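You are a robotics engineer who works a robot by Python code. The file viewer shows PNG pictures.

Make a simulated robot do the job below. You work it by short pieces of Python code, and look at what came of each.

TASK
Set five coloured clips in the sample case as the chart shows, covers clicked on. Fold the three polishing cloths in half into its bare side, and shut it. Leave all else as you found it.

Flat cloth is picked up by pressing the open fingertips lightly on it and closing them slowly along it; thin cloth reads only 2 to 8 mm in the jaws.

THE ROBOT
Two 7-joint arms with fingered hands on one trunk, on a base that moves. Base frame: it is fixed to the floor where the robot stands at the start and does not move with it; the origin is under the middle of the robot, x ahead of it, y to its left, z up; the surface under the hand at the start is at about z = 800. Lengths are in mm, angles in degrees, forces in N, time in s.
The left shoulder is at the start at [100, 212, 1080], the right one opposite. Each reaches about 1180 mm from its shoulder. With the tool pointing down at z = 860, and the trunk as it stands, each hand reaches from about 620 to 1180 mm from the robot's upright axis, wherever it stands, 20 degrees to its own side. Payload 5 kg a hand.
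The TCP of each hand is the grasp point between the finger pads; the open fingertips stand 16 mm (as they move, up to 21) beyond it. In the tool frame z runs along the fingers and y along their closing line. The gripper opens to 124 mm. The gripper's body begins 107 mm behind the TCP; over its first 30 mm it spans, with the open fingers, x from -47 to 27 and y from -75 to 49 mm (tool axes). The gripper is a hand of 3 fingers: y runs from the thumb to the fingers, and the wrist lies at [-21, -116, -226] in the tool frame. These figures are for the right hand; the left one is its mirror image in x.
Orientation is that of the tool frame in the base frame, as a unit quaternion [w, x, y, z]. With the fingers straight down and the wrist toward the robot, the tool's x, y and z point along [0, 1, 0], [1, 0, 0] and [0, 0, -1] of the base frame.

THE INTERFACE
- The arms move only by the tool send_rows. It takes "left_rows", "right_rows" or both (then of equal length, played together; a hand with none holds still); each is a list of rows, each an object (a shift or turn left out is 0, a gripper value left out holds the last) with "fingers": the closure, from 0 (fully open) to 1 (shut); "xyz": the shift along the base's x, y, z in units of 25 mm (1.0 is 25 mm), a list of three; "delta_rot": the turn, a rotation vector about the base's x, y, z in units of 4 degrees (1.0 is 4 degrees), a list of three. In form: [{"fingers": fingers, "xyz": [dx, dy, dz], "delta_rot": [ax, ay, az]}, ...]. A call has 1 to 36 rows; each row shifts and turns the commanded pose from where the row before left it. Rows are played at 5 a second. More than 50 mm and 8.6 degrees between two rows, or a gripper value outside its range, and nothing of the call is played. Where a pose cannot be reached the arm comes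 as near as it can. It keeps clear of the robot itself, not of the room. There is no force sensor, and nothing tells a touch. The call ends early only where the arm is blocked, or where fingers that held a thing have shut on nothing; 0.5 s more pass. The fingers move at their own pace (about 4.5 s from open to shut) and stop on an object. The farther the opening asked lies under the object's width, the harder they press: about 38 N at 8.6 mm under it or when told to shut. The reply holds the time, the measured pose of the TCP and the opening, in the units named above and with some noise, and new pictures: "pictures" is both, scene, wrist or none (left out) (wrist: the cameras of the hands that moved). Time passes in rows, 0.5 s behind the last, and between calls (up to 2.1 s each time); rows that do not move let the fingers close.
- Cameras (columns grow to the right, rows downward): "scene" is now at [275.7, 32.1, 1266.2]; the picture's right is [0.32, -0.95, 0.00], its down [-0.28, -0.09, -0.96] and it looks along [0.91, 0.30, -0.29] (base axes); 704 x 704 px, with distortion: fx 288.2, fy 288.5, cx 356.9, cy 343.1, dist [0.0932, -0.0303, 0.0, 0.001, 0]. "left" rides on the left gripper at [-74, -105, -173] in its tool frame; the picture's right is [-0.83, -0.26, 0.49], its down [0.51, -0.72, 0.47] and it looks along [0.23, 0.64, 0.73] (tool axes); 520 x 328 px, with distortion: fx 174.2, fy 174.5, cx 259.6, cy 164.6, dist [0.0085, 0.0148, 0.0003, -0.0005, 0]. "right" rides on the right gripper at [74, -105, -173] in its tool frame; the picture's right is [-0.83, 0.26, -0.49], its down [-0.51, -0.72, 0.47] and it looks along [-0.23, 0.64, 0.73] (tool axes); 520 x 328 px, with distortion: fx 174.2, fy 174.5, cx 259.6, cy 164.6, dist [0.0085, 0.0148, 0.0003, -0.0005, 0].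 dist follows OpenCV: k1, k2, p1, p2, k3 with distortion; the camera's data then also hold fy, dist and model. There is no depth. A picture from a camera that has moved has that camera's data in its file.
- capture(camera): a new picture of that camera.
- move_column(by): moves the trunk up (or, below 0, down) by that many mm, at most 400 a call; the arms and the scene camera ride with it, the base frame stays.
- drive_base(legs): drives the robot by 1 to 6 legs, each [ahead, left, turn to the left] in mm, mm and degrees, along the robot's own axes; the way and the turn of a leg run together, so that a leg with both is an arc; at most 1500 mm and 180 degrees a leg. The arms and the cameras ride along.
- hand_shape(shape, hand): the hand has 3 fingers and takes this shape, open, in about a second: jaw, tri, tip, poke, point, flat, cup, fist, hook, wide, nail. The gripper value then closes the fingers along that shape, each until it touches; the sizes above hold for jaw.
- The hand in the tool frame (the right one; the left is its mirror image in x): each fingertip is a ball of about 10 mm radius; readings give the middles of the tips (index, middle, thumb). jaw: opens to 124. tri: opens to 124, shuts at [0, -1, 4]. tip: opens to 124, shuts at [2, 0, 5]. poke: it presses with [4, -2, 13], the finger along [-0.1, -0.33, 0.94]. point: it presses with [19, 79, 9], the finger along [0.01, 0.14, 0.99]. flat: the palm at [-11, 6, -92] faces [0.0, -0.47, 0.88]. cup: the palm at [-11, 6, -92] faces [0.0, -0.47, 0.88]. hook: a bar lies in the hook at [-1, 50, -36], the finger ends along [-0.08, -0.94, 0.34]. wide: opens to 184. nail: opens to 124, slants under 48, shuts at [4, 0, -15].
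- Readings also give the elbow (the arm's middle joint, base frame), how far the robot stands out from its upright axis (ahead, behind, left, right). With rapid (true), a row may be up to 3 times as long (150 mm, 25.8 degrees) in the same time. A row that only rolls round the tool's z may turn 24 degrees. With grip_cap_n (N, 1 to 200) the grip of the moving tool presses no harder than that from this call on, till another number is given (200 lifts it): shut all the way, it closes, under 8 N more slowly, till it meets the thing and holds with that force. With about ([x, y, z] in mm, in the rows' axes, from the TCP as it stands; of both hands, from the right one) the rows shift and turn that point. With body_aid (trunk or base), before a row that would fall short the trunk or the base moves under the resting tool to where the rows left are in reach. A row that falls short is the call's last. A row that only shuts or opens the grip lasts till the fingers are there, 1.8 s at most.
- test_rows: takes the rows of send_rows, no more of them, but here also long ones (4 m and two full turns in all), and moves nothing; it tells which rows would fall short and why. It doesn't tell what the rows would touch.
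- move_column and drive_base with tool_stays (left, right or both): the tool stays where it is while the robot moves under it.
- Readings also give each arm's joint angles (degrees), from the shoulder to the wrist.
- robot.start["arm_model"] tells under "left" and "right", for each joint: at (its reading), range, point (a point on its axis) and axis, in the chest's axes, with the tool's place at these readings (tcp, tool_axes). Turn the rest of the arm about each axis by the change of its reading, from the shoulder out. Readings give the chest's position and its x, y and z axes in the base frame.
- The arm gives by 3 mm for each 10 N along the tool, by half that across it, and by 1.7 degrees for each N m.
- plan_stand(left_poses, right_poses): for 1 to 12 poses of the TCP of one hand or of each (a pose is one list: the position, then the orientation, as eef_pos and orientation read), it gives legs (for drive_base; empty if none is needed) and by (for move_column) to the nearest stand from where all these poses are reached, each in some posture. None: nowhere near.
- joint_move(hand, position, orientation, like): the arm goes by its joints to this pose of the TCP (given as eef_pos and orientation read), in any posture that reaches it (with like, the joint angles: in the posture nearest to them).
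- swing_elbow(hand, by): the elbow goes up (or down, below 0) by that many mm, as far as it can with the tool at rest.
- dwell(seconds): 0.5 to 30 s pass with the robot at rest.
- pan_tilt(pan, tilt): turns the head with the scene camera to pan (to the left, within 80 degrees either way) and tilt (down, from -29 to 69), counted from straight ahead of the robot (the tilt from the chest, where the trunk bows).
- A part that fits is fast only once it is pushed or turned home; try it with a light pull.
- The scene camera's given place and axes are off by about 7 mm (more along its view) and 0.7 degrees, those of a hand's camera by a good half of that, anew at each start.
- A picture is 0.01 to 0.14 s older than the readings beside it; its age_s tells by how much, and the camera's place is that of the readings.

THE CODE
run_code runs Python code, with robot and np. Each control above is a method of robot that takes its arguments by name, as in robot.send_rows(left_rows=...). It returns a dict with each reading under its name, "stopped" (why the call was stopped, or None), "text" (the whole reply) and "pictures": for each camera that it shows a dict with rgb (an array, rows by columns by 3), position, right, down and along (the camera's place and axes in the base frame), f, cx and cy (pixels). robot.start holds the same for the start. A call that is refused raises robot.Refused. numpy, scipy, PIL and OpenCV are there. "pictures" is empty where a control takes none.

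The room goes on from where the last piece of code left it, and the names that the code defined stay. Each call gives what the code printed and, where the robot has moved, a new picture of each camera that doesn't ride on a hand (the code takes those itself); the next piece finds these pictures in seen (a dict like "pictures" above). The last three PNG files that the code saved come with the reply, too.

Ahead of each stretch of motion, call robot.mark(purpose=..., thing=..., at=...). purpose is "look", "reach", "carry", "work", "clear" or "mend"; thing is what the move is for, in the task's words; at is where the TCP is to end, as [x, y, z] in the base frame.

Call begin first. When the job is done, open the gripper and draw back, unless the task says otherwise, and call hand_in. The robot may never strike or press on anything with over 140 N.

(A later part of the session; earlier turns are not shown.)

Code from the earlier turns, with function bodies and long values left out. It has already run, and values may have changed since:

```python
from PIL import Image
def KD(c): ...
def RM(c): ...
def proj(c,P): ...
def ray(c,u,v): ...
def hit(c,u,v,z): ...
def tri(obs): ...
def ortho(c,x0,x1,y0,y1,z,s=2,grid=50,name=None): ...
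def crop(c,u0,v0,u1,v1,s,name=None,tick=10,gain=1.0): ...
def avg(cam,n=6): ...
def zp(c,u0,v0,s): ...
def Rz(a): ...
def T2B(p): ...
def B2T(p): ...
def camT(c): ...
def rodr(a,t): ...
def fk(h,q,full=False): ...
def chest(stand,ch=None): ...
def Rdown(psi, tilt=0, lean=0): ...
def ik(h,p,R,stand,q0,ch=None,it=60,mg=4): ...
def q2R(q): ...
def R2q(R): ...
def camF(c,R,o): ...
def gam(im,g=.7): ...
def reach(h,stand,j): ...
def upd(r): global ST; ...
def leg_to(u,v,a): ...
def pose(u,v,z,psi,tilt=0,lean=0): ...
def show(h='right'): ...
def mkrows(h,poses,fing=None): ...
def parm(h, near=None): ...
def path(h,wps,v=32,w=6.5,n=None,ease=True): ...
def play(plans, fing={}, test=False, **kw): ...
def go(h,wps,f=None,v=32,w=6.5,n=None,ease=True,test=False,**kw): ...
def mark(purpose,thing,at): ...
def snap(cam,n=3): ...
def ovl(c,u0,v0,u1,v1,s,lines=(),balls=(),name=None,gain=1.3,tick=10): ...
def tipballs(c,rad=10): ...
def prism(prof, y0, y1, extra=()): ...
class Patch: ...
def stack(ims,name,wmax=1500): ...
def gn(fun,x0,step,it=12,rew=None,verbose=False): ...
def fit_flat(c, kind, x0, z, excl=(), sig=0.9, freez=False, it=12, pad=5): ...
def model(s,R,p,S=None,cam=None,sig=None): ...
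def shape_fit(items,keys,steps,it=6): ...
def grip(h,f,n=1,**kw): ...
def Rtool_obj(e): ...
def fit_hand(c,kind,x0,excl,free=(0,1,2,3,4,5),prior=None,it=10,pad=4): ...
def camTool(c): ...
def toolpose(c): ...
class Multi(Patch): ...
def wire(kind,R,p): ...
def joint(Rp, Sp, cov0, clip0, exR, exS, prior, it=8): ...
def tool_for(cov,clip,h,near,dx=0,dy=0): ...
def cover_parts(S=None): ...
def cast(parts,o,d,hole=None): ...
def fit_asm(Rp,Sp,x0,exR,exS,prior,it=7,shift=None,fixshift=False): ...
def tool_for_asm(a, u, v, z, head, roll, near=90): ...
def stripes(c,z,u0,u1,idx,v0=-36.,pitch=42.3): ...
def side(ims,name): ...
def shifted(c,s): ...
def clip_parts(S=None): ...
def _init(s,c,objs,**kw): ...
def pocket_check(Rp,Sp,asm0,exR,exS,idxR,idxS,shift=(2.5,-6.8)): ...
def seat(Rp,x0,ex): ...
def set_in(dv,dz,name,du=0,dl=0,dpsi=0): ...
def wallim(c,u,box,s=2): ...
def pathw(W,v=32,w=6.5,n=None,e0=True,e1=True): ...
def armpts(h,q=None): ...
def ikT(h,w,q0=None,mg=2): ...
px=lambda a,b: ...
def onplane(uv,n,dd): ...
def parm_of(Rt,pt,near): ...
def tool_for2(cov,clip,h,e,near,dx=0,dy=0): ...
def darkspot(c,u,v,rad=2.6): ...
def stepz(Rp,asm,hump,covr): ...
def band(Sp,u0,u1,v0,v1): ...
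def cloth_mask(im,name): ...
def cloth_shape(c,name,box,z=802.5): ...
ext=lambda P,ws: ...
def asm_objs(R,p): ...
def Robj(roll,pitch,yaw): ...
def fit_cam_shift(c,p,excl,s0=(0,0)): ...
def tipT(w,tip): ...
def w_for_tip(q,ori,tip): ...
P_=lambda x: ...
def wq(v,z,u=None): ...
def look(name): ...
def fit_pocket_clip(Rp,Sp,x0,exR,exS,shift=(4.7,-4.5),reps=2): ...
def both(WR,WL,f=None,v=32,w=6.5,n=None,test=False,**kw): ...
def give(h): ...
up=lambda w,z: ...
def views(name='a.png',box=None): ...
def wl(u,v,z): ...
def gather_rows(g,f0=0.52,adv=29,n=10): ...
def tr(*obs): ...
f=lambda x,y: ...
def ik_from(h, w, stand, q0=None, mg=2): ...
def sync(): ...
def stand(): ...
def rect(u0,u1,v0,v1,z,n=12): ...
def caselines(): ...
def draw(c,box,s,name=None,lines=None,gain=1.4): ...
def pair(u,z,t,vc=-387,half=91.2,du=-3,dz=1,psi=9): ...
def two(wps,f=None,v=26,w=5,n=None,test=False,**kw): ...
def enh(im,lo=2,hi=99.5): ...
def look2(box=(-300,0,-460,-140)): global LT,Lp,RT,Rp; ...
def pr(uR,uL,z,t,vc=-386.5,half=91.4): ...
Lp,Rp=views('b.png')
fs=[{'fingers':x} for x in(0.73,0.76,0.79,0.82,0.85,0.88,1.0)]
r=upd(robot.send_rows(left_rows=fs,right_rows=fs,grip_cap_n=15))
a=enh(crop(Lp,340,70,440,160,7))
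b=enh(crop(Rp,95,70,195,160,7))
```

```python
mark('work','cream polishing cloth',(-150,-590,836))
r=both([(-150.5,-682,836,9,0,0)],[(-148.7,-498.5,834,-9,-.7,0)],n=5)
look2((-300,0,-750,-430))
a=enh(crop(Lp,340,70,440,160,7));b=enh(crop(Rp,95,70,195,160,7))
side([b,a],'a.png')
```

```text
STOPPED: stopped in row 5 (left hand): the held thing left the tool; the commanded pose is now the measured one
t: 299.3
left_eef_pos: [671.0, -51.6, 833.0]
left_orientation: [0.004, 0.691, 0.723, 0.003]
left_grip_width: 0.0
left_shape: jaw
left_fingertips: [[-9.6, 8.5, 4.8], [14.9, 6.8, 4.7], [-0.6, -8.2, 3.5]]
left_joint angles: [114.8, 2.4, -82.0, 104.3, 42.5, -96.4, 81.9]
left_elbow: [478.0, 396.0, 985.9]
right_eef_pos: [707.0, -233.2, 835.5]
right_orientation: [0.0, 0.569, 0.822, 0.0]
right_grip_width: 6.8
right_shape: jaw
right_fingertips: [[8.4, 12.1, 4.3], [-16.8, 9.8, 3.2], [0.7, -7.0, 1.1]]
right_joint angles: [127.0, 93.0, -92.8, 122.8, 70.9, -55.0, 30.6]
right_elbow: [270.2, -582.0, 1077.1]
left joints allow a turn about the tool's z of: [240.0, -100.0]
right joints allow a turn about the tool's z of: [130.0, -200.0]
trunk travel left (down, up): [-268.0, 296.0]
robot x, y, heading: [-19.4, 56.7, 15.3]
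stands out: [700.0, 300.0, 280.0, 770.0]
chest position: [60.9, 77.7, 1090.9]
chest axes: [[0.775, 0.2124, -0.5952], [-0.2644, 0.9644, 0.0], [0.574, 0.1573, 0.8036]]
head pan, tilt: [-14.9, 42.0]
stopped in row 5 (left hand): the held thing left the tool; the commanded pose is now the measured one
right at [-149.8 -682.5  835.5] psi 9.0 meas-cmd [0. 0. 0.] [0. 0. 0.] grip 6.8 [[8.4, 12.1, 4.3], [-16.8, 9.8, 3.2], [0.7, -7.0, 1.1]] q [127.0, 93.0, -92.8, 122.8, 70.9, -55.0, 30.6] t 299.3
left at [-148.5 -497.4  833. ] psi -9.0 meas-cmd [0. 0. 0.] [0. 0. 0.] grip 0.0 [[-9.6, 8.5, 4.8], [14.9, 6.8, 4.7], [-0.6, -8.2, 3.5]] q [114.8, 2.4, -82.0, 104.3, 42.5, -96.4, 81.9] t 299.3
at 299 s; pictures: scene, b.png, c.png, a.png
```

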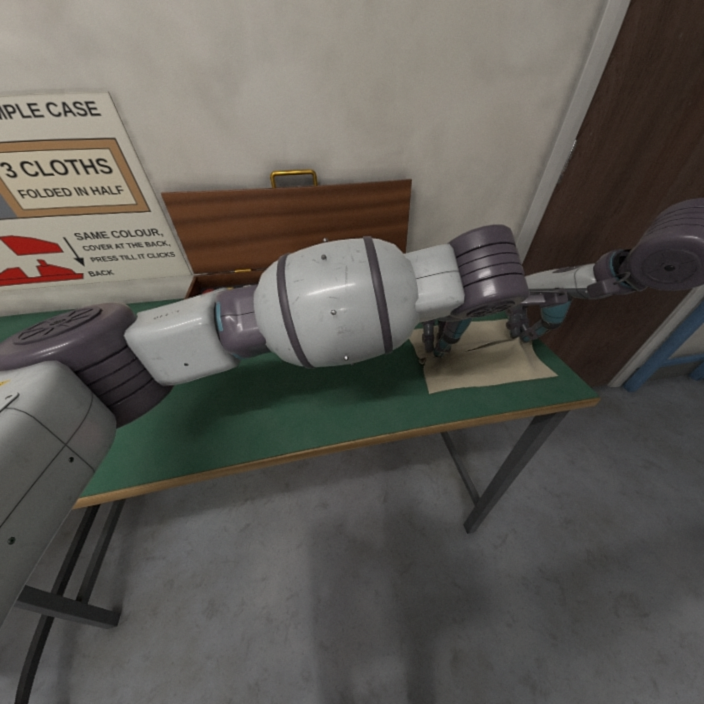

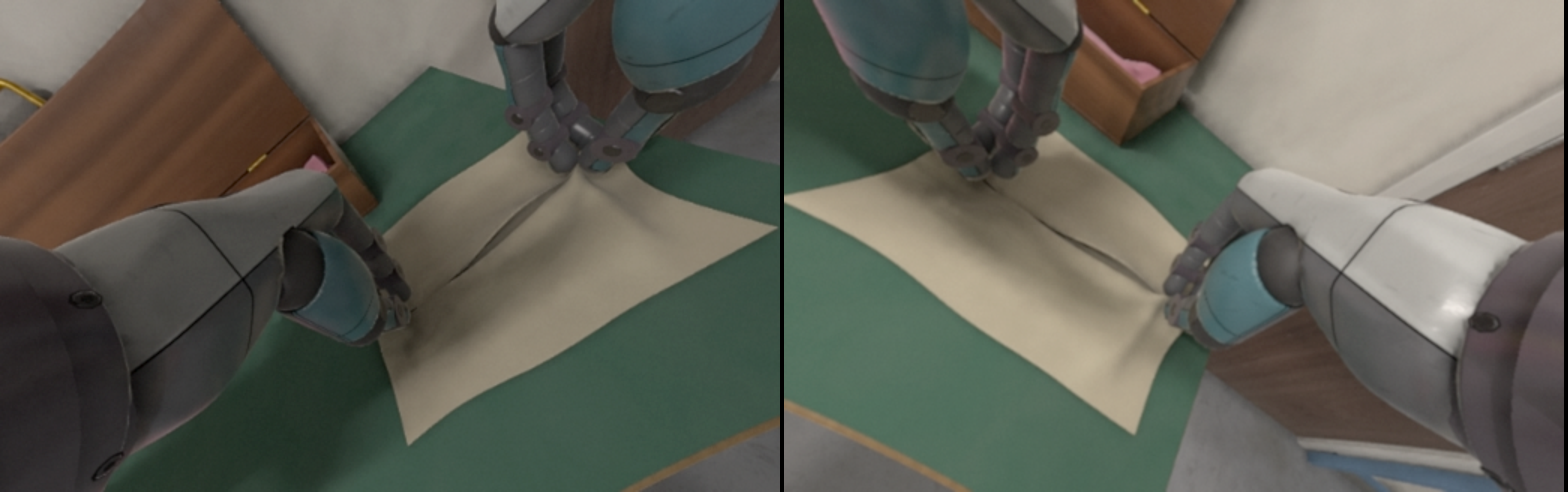

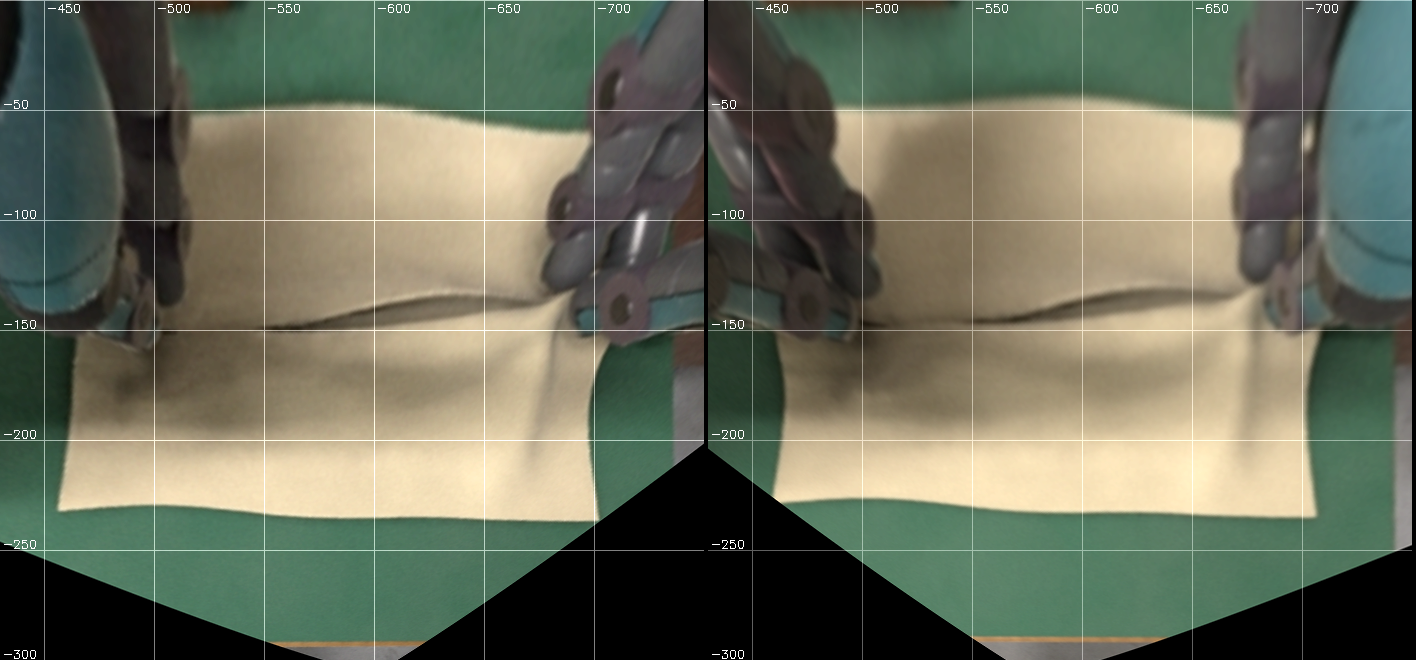

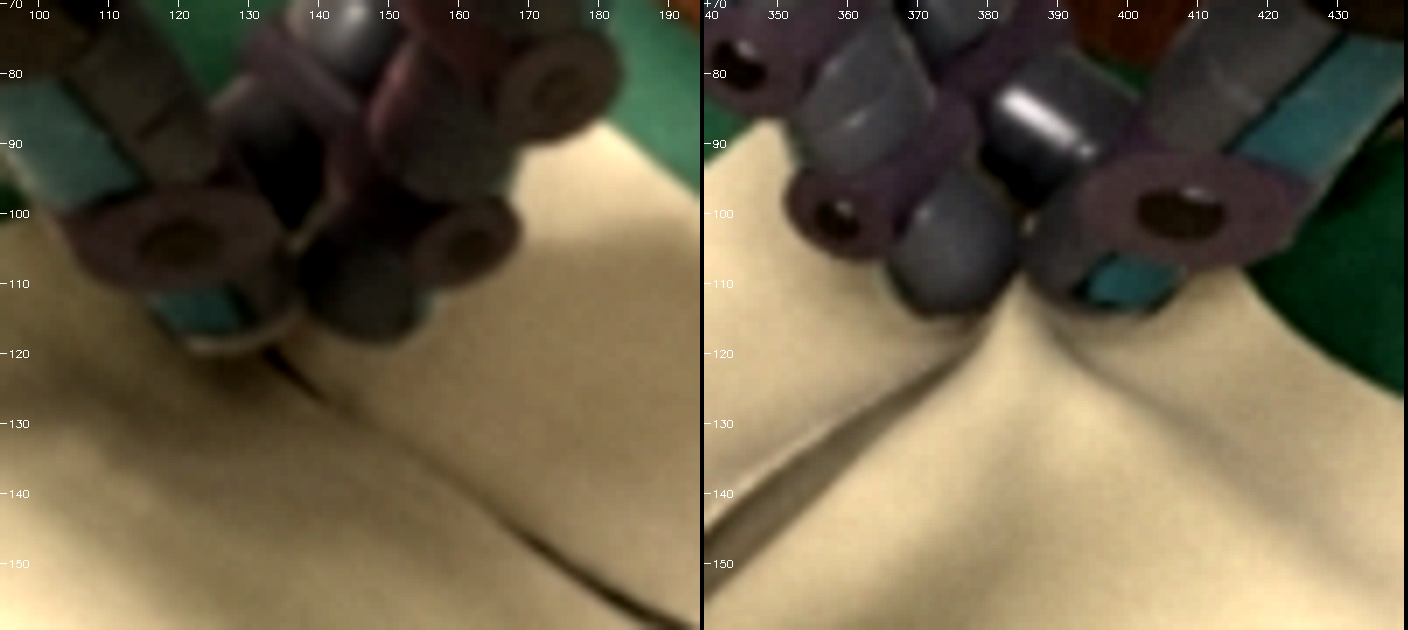

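```python
mark('mend','cream polishing cloth',(-247,-497,814))
o=(-9,-1.5,0)
r=go('left',[(-175,-497,836)+o,(-196,-497,828)+o,(-198,-497,813.6)+o],v=13);print(give('left'))
r=go('left',[(-246,-497,813.6)+o],v=8)
r=go('left',[(-246,-497,824)+o,(-215,-497,838,-9,-1,0),(-170,-497,842,-9,-.7,0)],f=[1,1,.73,.73,.73,.73,.73,.73],n=8)
look2((-300,0,-750,-430))
```

```text
left at [-197.6 -497.8  815.5] psi -9.0 meas-cmd [ 0.4 -0.8  1.9] [-0.4 -0.3  0. ] grip 0.0 [[-8.0, 7.3, 5.1], [15.5, 2.9, 4.1], [1.1, -4.7, 2.6]] q [112.8, 2.1, -84.2, 110.6, 39.5, -99.8, 87.3] t 301.2
[ 0.36121855 -0.82720101  1.9       ]
left at [-244.3 -497.3  816. ] psi -8.8 meas-cmd [ 1.7 -0.3  2.4] [-0.6 -0.4 -0.2] grip 0.0 [[-9.3, 6.8, 5.0], [15.3, 2.7, 4.2], [0.2, -4.3, 3.6]] q [115.7, 1.1, -87.3, 115.7, 41.9, -102.2, 94.5] t 303.1
left at [-171.2 -497.6  842.1] psi -9.0 meas-cmd [-1.2 -0.6  0.1] [0.1 0.2 0. ] grip 31.2 [[-8.3, 26.3, 4.6], [14.9, 25.8, 4.5], [-0.2, -27.8, 3.9]] q [119.3, 2.5, -85.2, 107.0, 46.6, -95.9, 87.0] t 305.8
at 306 s; pictures: scene, b.png, c.png
```

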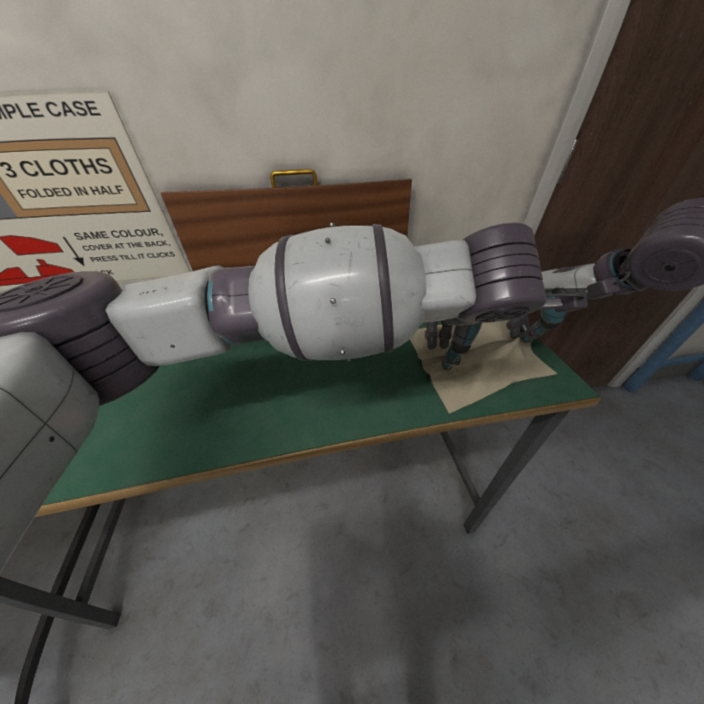

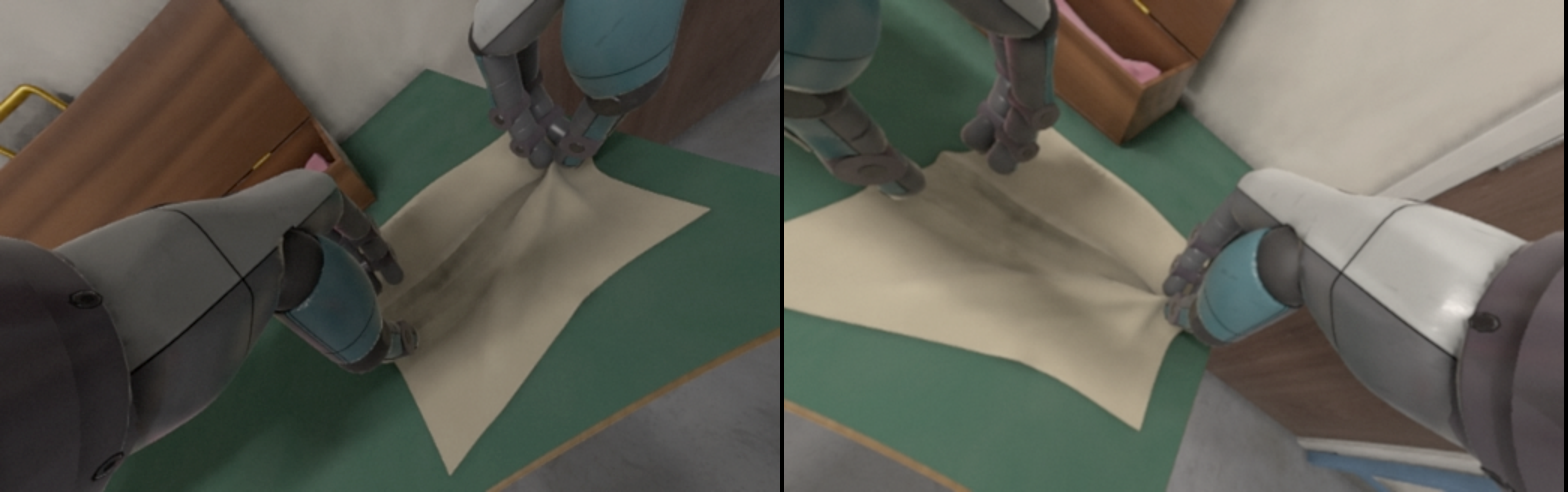

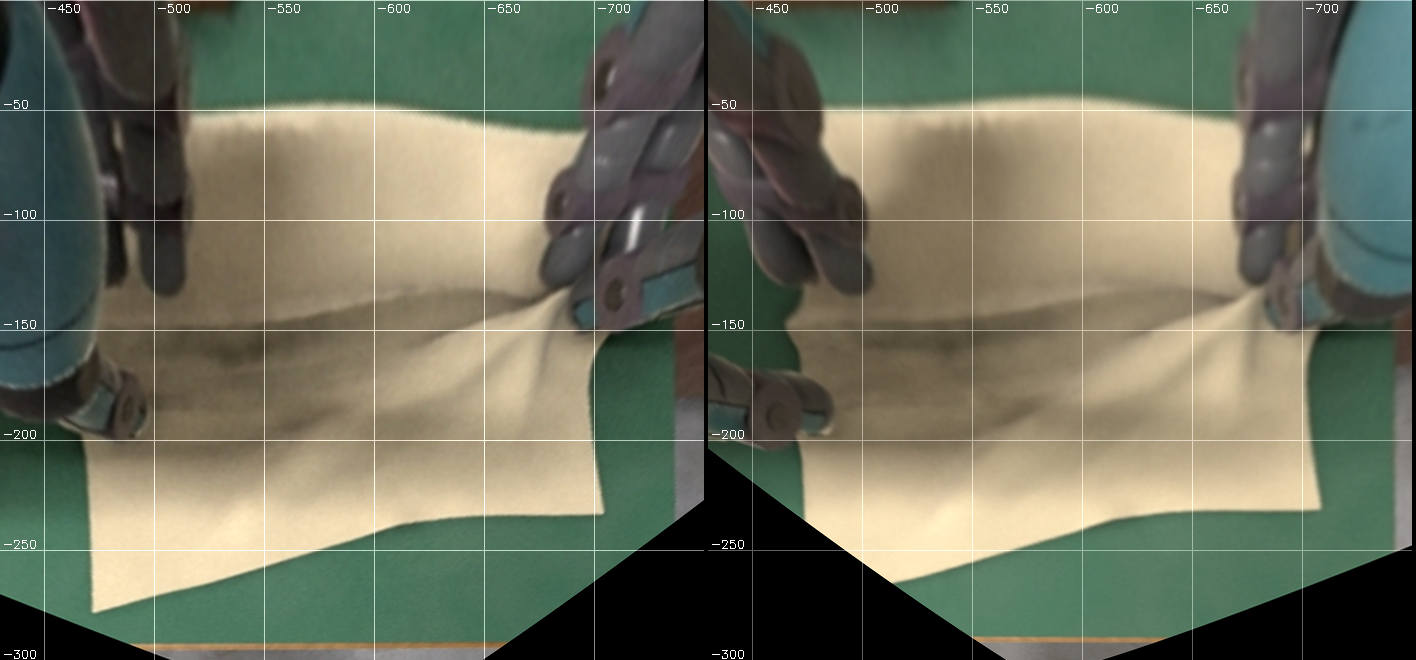

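```python
mark('mend','cream polishing cloth',(-150,-500,813))
o=(-9,-.7,0)
r=go('left',[(-154,-499,840)+o,(-149.5,-500,828)+o,(-149.5,-500,813.4)+o],v=10);print(give('left'))
r=upd(robot.send_rows(left_rows=[{'fingers':x} for x in(0.76,0.79,0.82)],grip_cap_n=15))
if r['stopped']: sync()
show('left')
look2((-300,0,-750,-430))
a=enh(crop(Lp,235,160,335,250,7));b=enh(crop(Rp,95,70,195,160,7))
side([b,a],'a.png')
```

```text
left at [-151.  -500.6  816.4] psi -9.2 meas-cmd [-1.5 -0.6  3. ] [0.2 0.1 0.2] grip 31.5 [[-8.3, 26.3, 4.6], [14.9, 25.8, 4.5], [-0.2, -27.8, 3.9]] q [117.8, 2.5, -86.9, 104.0, 44.7, -92.8, 85.6] t 307.2
[-1.53518285 -0.5538468   3.        ]
left at [-150.6 -500.4  814. ] psi -9.0 meas-cmd [-1.1 -0.4  0.6] [0.2 0.2 0. ] grip 20.1 [[-8.6, 13.0, 3.3], [14.8, 17.8, 2.9], [-2.1, -7.0, -1.2]] q [117.7, 2.5, -87.0, 104.0, 44.5, -92.7, 85.6] t 308.5
at 309 s; pictures: scene, b.png, c.png, a.png
```

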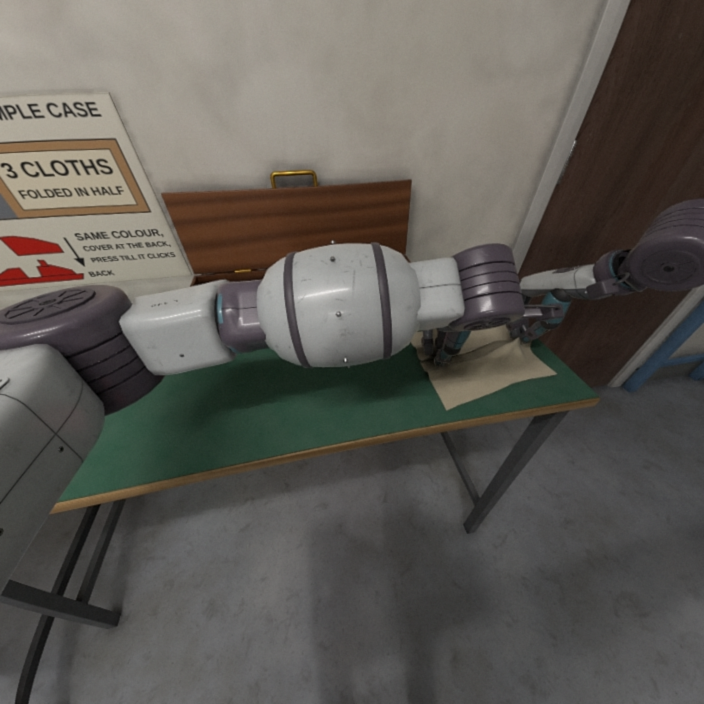

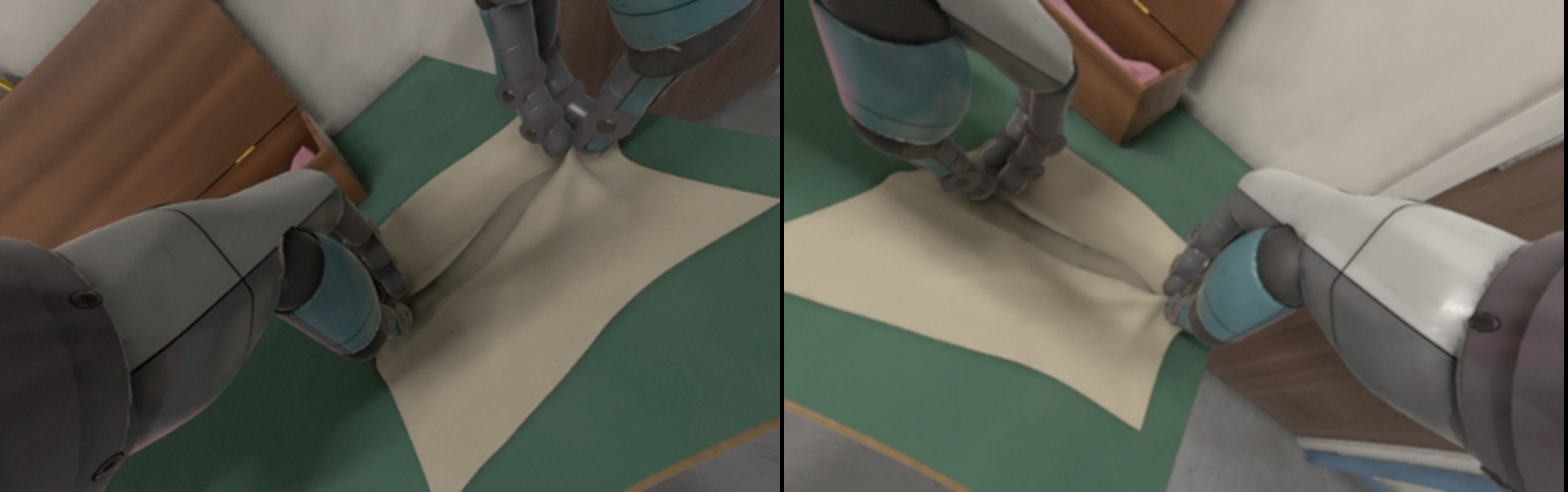

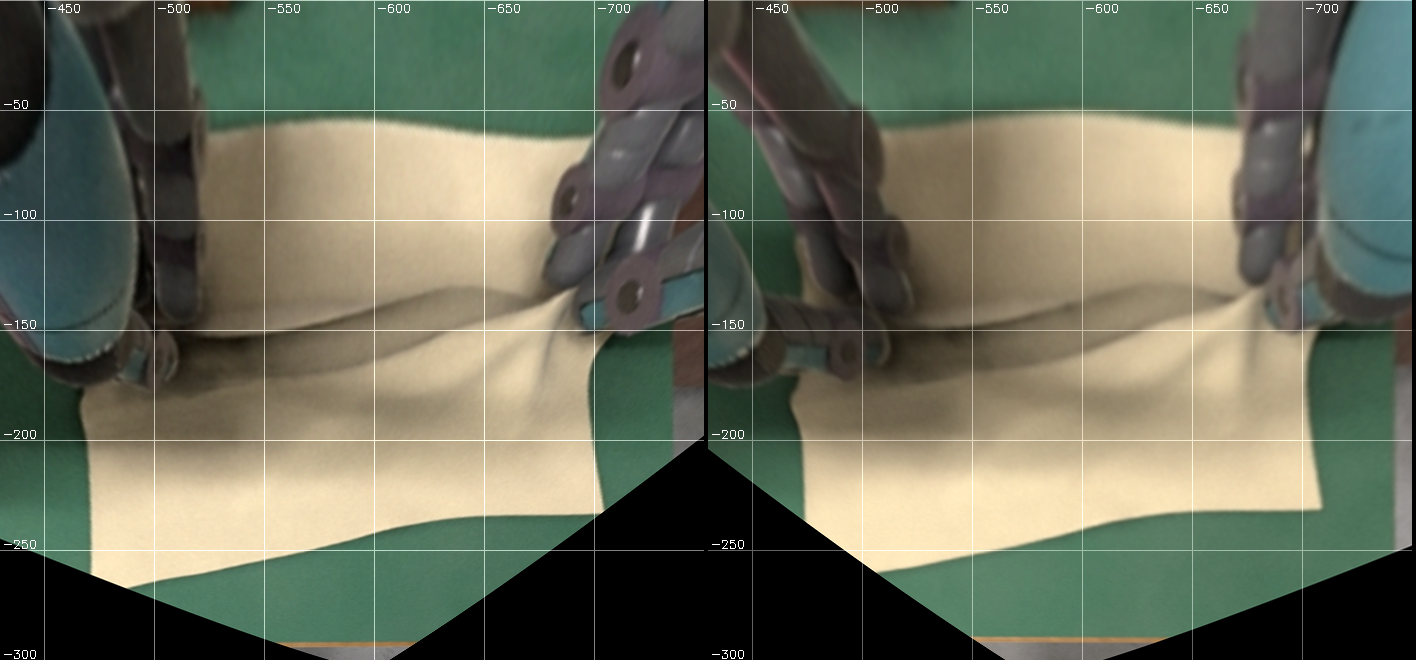

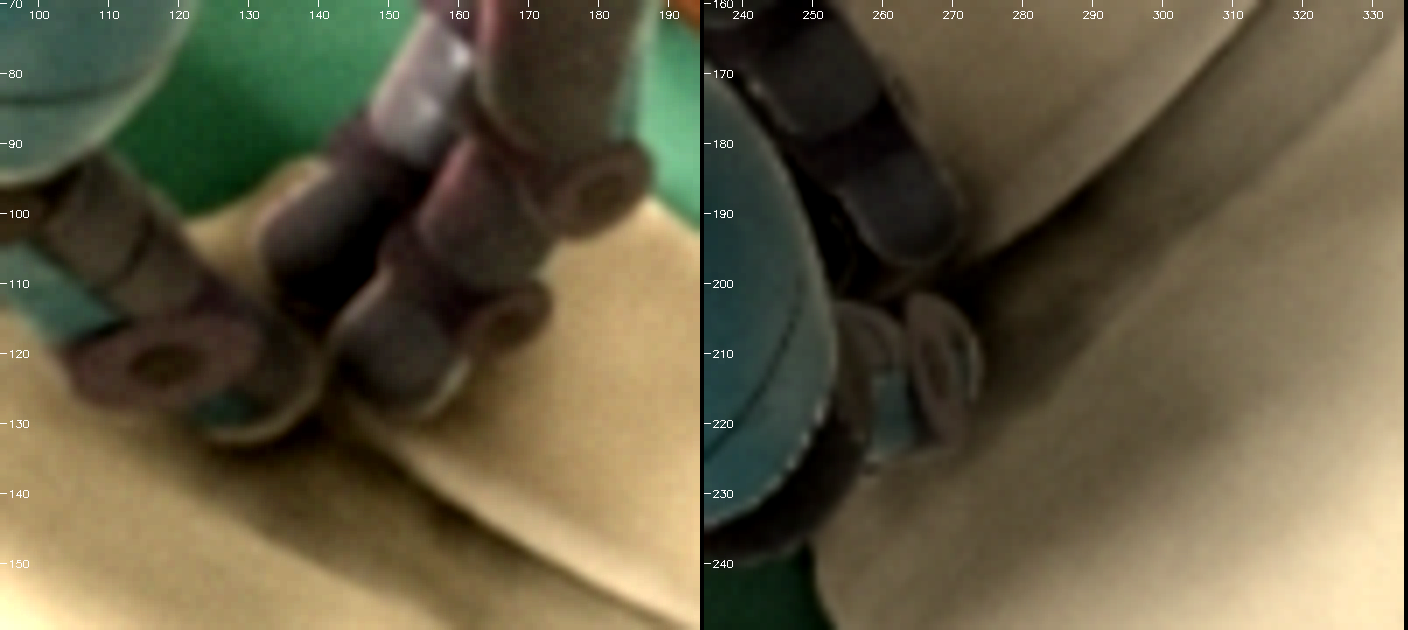

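```python
r=upd(robot.send_rows(left_rows=[{'fingers':x} for x in(0.87,1.0)],grip_cap_n=15))
if r['stopped']: sync()
show('left')
mark('work','cream polishing cloth',(-150,-500,833))
r=go('left',[(-150,-500,833,-9,-.7,0)],n=5)
look2((-300,0,-750,-430))
a=enh(crop(Lp,235,160,335,250,7));b=enh(crop(Rp,95,70,195,160,7))
side([b,a],'a.png')
```

```text
left at [-150.2 -500.9  816.4] psi -9.0 meas-cmd [-0.7 -0.9  3. ] [-0.1 -0.   0. ] grip 0.0 [[-8.5, 6.3, 6.2], [15.7, 3.8, 4.0], [-0.1, -8.8, 4.1]] q [117.8, 2.5, -86.9, 104.0, 44.4, -92.7, 85.7] t 310.9
left at [-150.9 -500.3  833.3] psi -9.0 meas-cmd [-0.9 -0.3  0.3] [0.  0.1 0. ] grip 0.0 [[-9.6, 6.5, 4.9], [15.7, 3.8, 4.0], [-0.1, -8.8, 4.1]] q [118.5, 2.4, -85.5, 104.3, 45.5, -93.8, 85.1] t 312.3
at 312 s; pictures: scene, b.png, c.png, a.png
```

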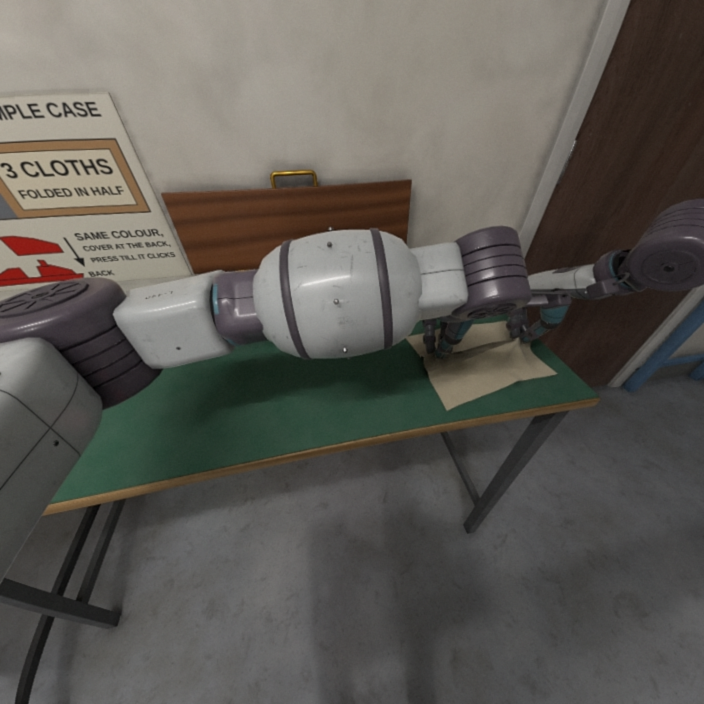

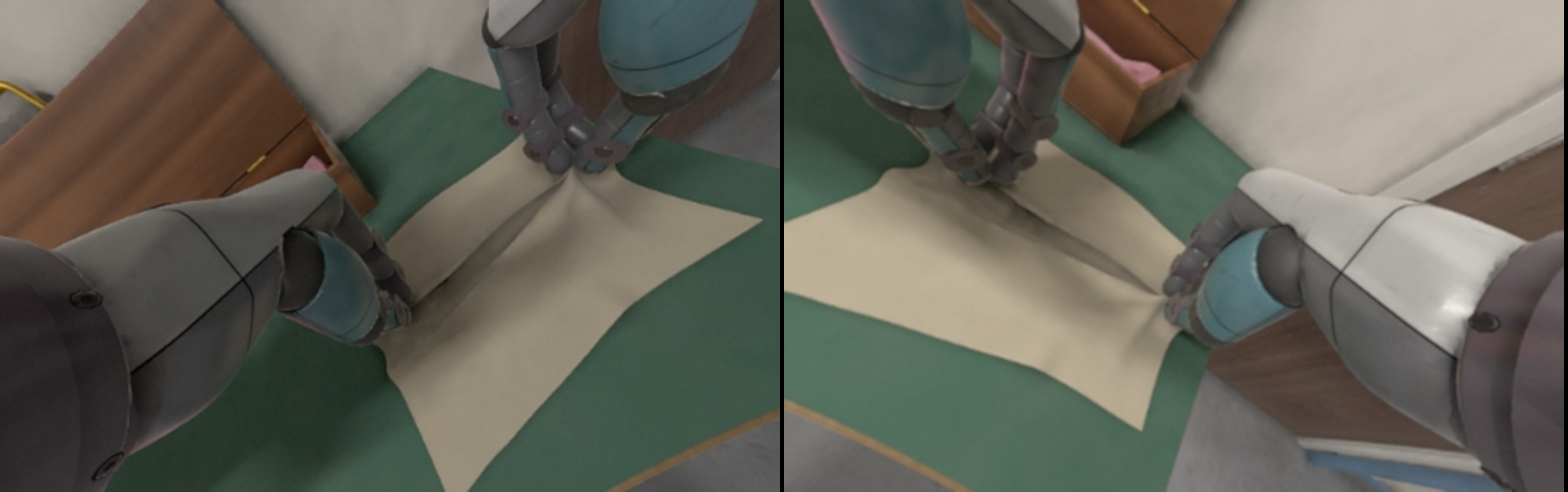

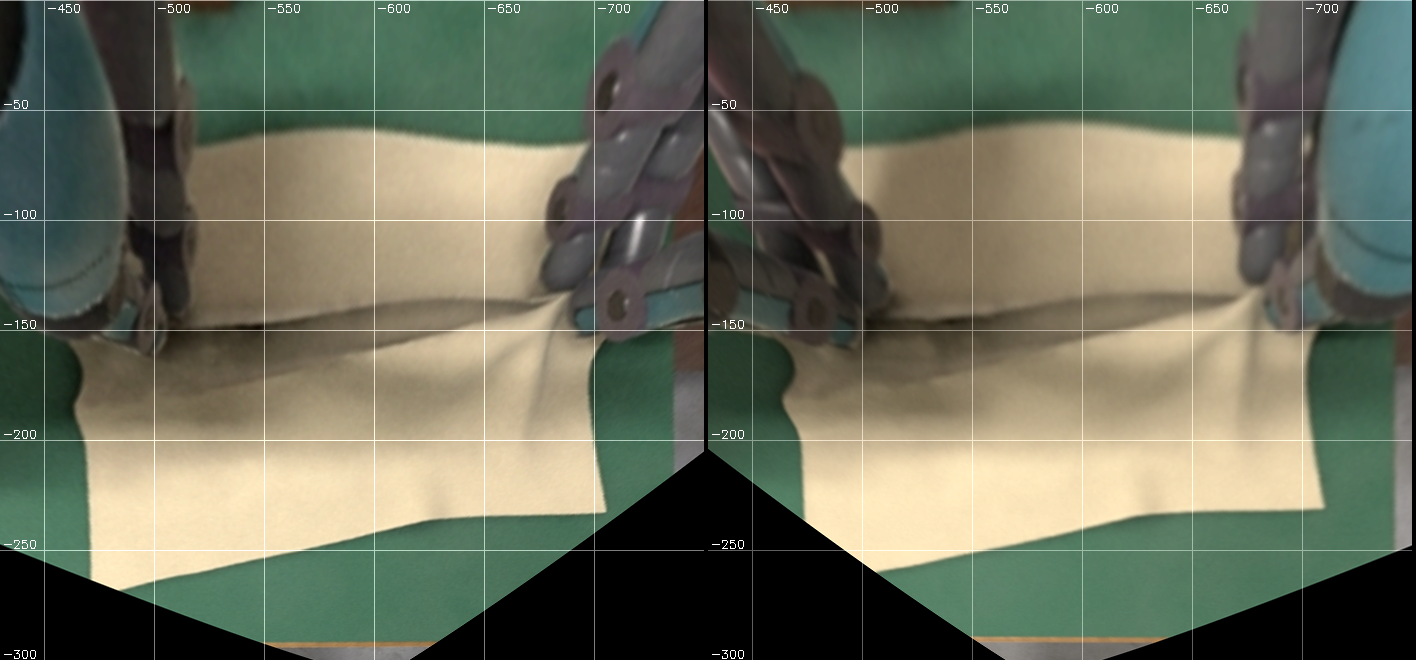

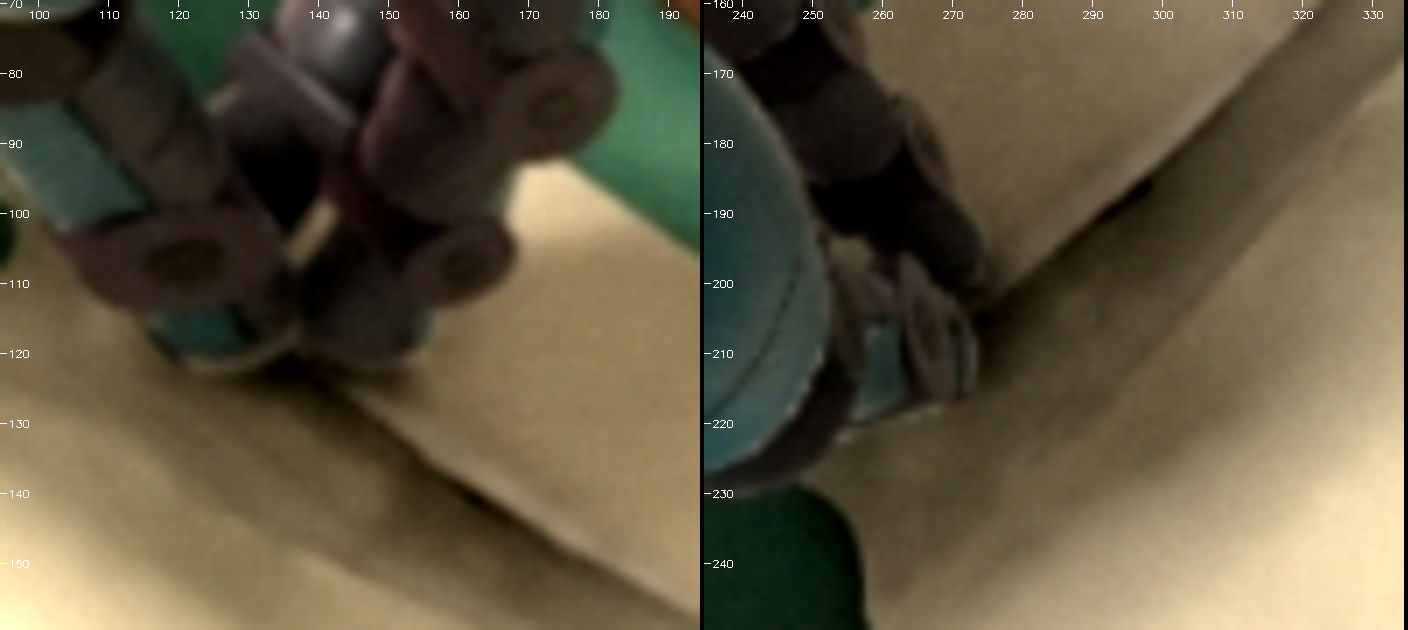

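```python
mark('mend','cream polishing cloth',(-152,-500,838))
r=go('left',[(-152,-500,838,-9,-.7,0)],f=0.78,n=6)
Lp=snap('left',8);Rp=snap('right',8);S=snap('scene',8)
a=enh(crop(Lp,230,160,330,260,7));b=enh(crop(Rp,60,70,170,170,7))
side([b,a],'a.png')
Image.fromarray(enh(crop(S,400,325,480,385,14))).save('b.png')
```

```text
left at [-152.5 -500.7  838.6] psi -9.0 meas-cmd [-0.5 -0.7  0.6] [0.  0.1 0. ] grip 27.4 [[-9.0, 24.4, 5.1], [14.6, 24.2, 4.9], [0.6, -24.7, 4.2]] q [118.8, 2.3, -85.1, 104.4, 45.8, -94.3, 85.1] t 314.3
at 314 s; pictures: scene, a.png, b.png
```

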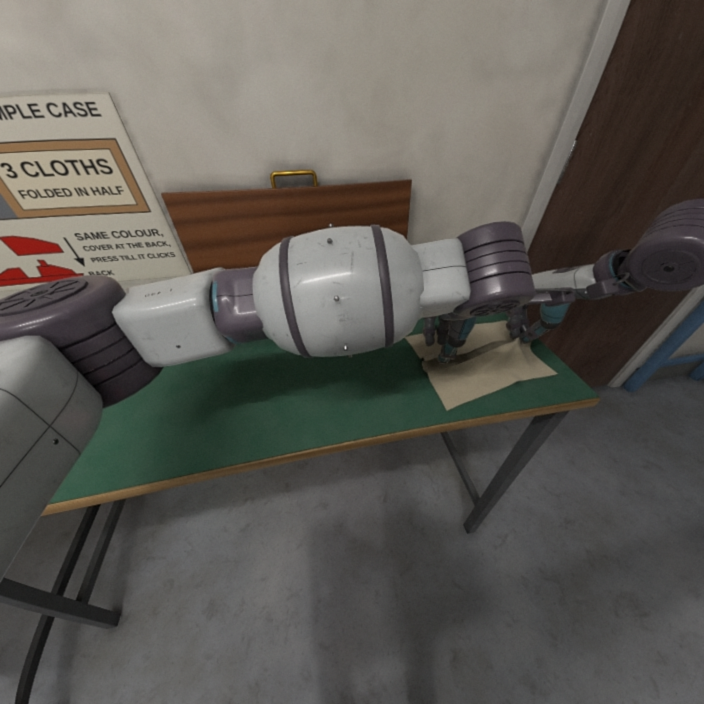

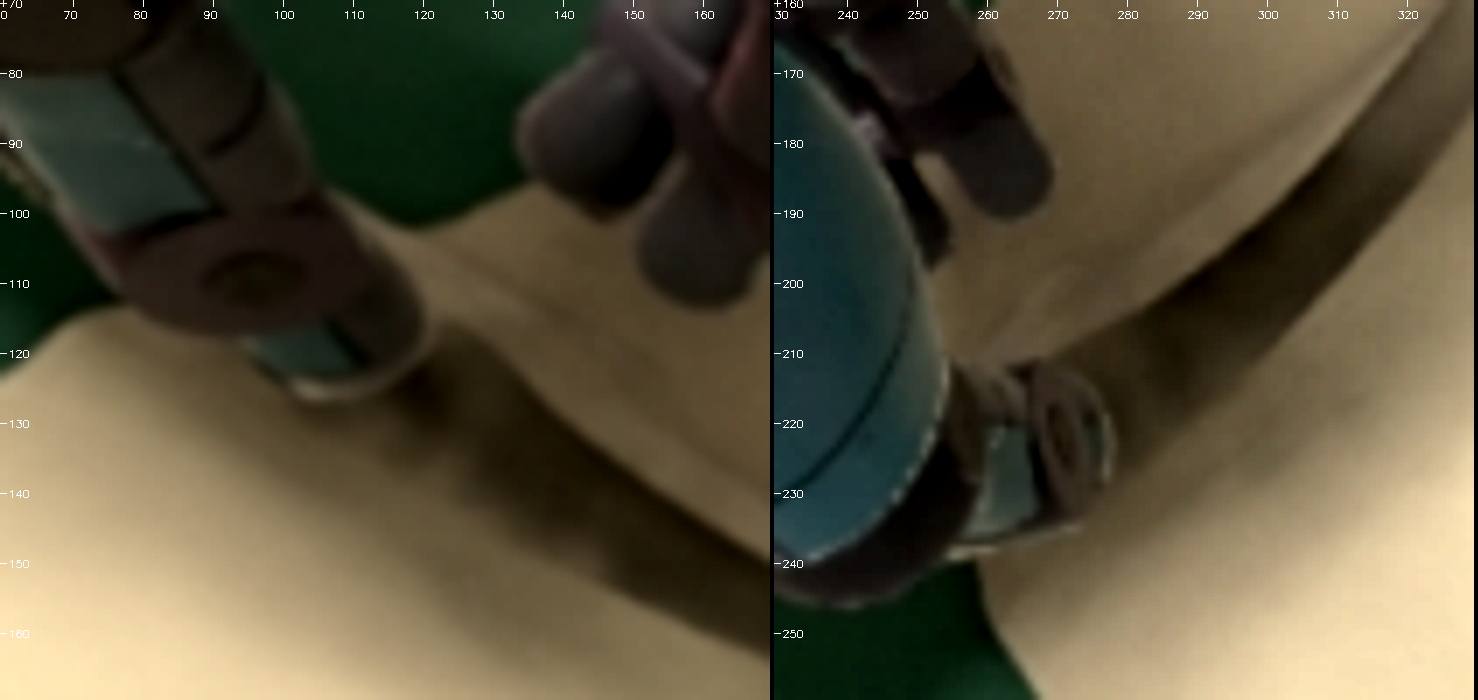

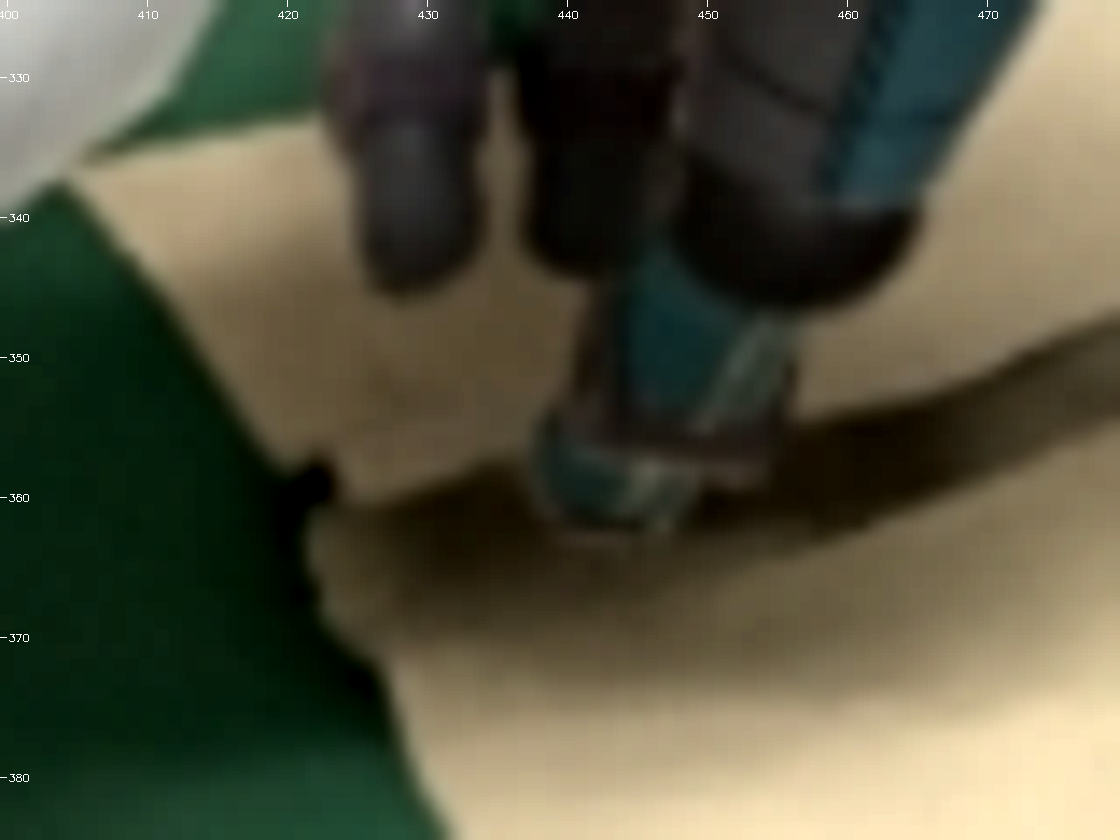

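```python
look2((-300,0,-750,-430))
LT,RT,STc=camT(Lp),camT(Rp),shifted(camT(S),(2,-8))
print('thumb in scene',proj(STc,tipT(parm('left'),(0.6,-24.7,4.2))),'mid finger',proj(STc,tipT(parm('left'),(14.6,24.2,4.9))))
print('crest left end',tr((RT,(105,96)),(STc,(423,357))))
print('near ridge left end',tr((RT,(68,116)),(STc,(421.5,363)),(LT,(259,244))))
print('FL',hit(STc,404,337,802).round())
```

```text
thumb in scene [[440.18617168 358.74545465]] mid finger [[427.20178532 341.99125616]]
crest left end (array([-152.6, -472.6,  819. ]), [[0.2, -0.3], [0.1, 0.2]])
near ridge left end (array([-181. , -467.9,  813.2]), [[4.3, -9.1], [4.2, 6.8], [-3.6, -2.5]])
FL [ -67. -463.  802.]
at 314 s; pictures: b.png, c.png
```

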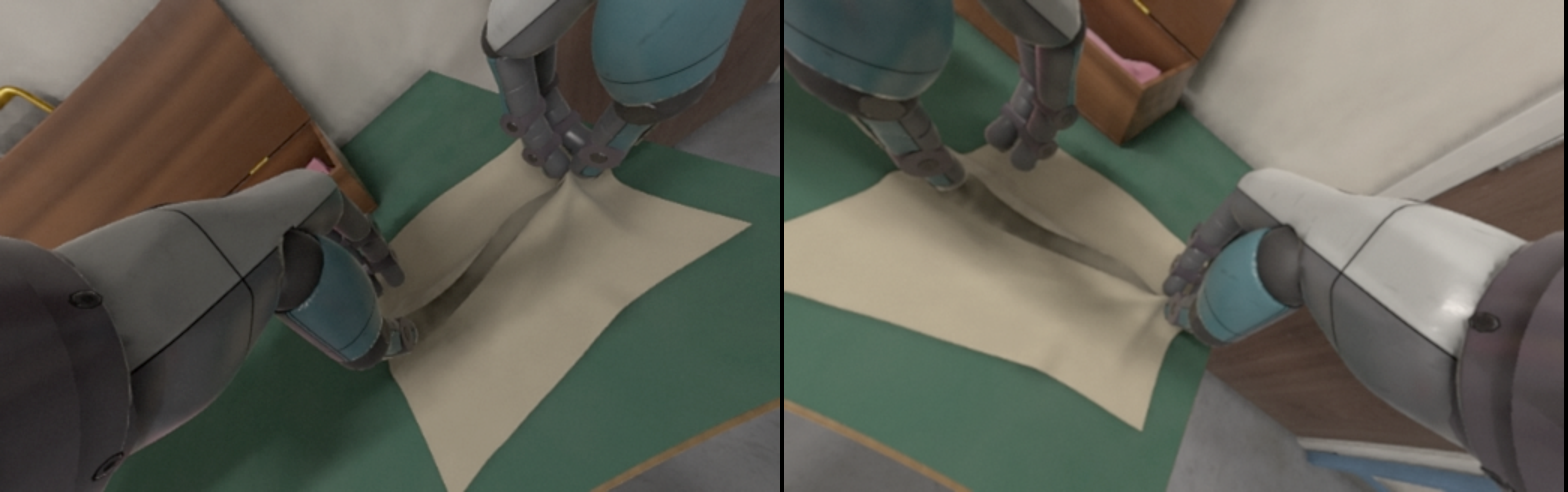

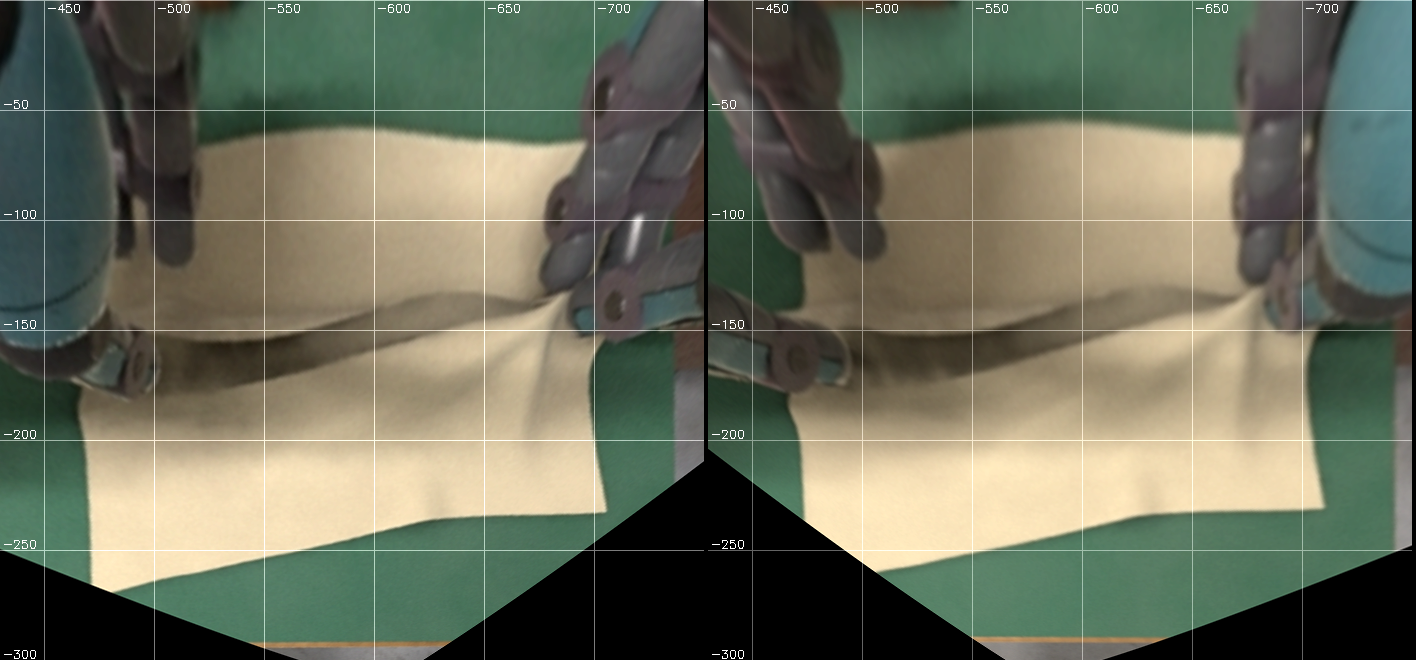

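```python
mark('mend','cream polishing cloth',(-143,-501,815))
o=(-9,0.2,0)
r=go('left',[(-156,-500,828)+o,(-157,-500,815.6)+o],v=8);print(give('left'))
Lp0=snap('left',4);Rp0=snap('right',4)
a=enh(crop(Lp0,235,160,335,250,7));b=enh(crop(Rp0,85,80,185,170,7))
side([b,a],'a.png')
```

```text
left at [-157.7 -500.5  816.4] psi -9.0 meas-cmd [-0.7 -0.5  0.8] [-0.1  0.1  0. ] grip 27.4 [[-9.5, 23.4, 4.9], [14.6, 24.2, 4.9], [0.6, -24.7, 4.2]] q [117.9, 2.3, -86.7, 104.5, 45.4, -93.4, 86.0] t 315.5
[-0.66382327 -0.52028813  0.8       ]
at 316 s; pictures: scene, a.png
```

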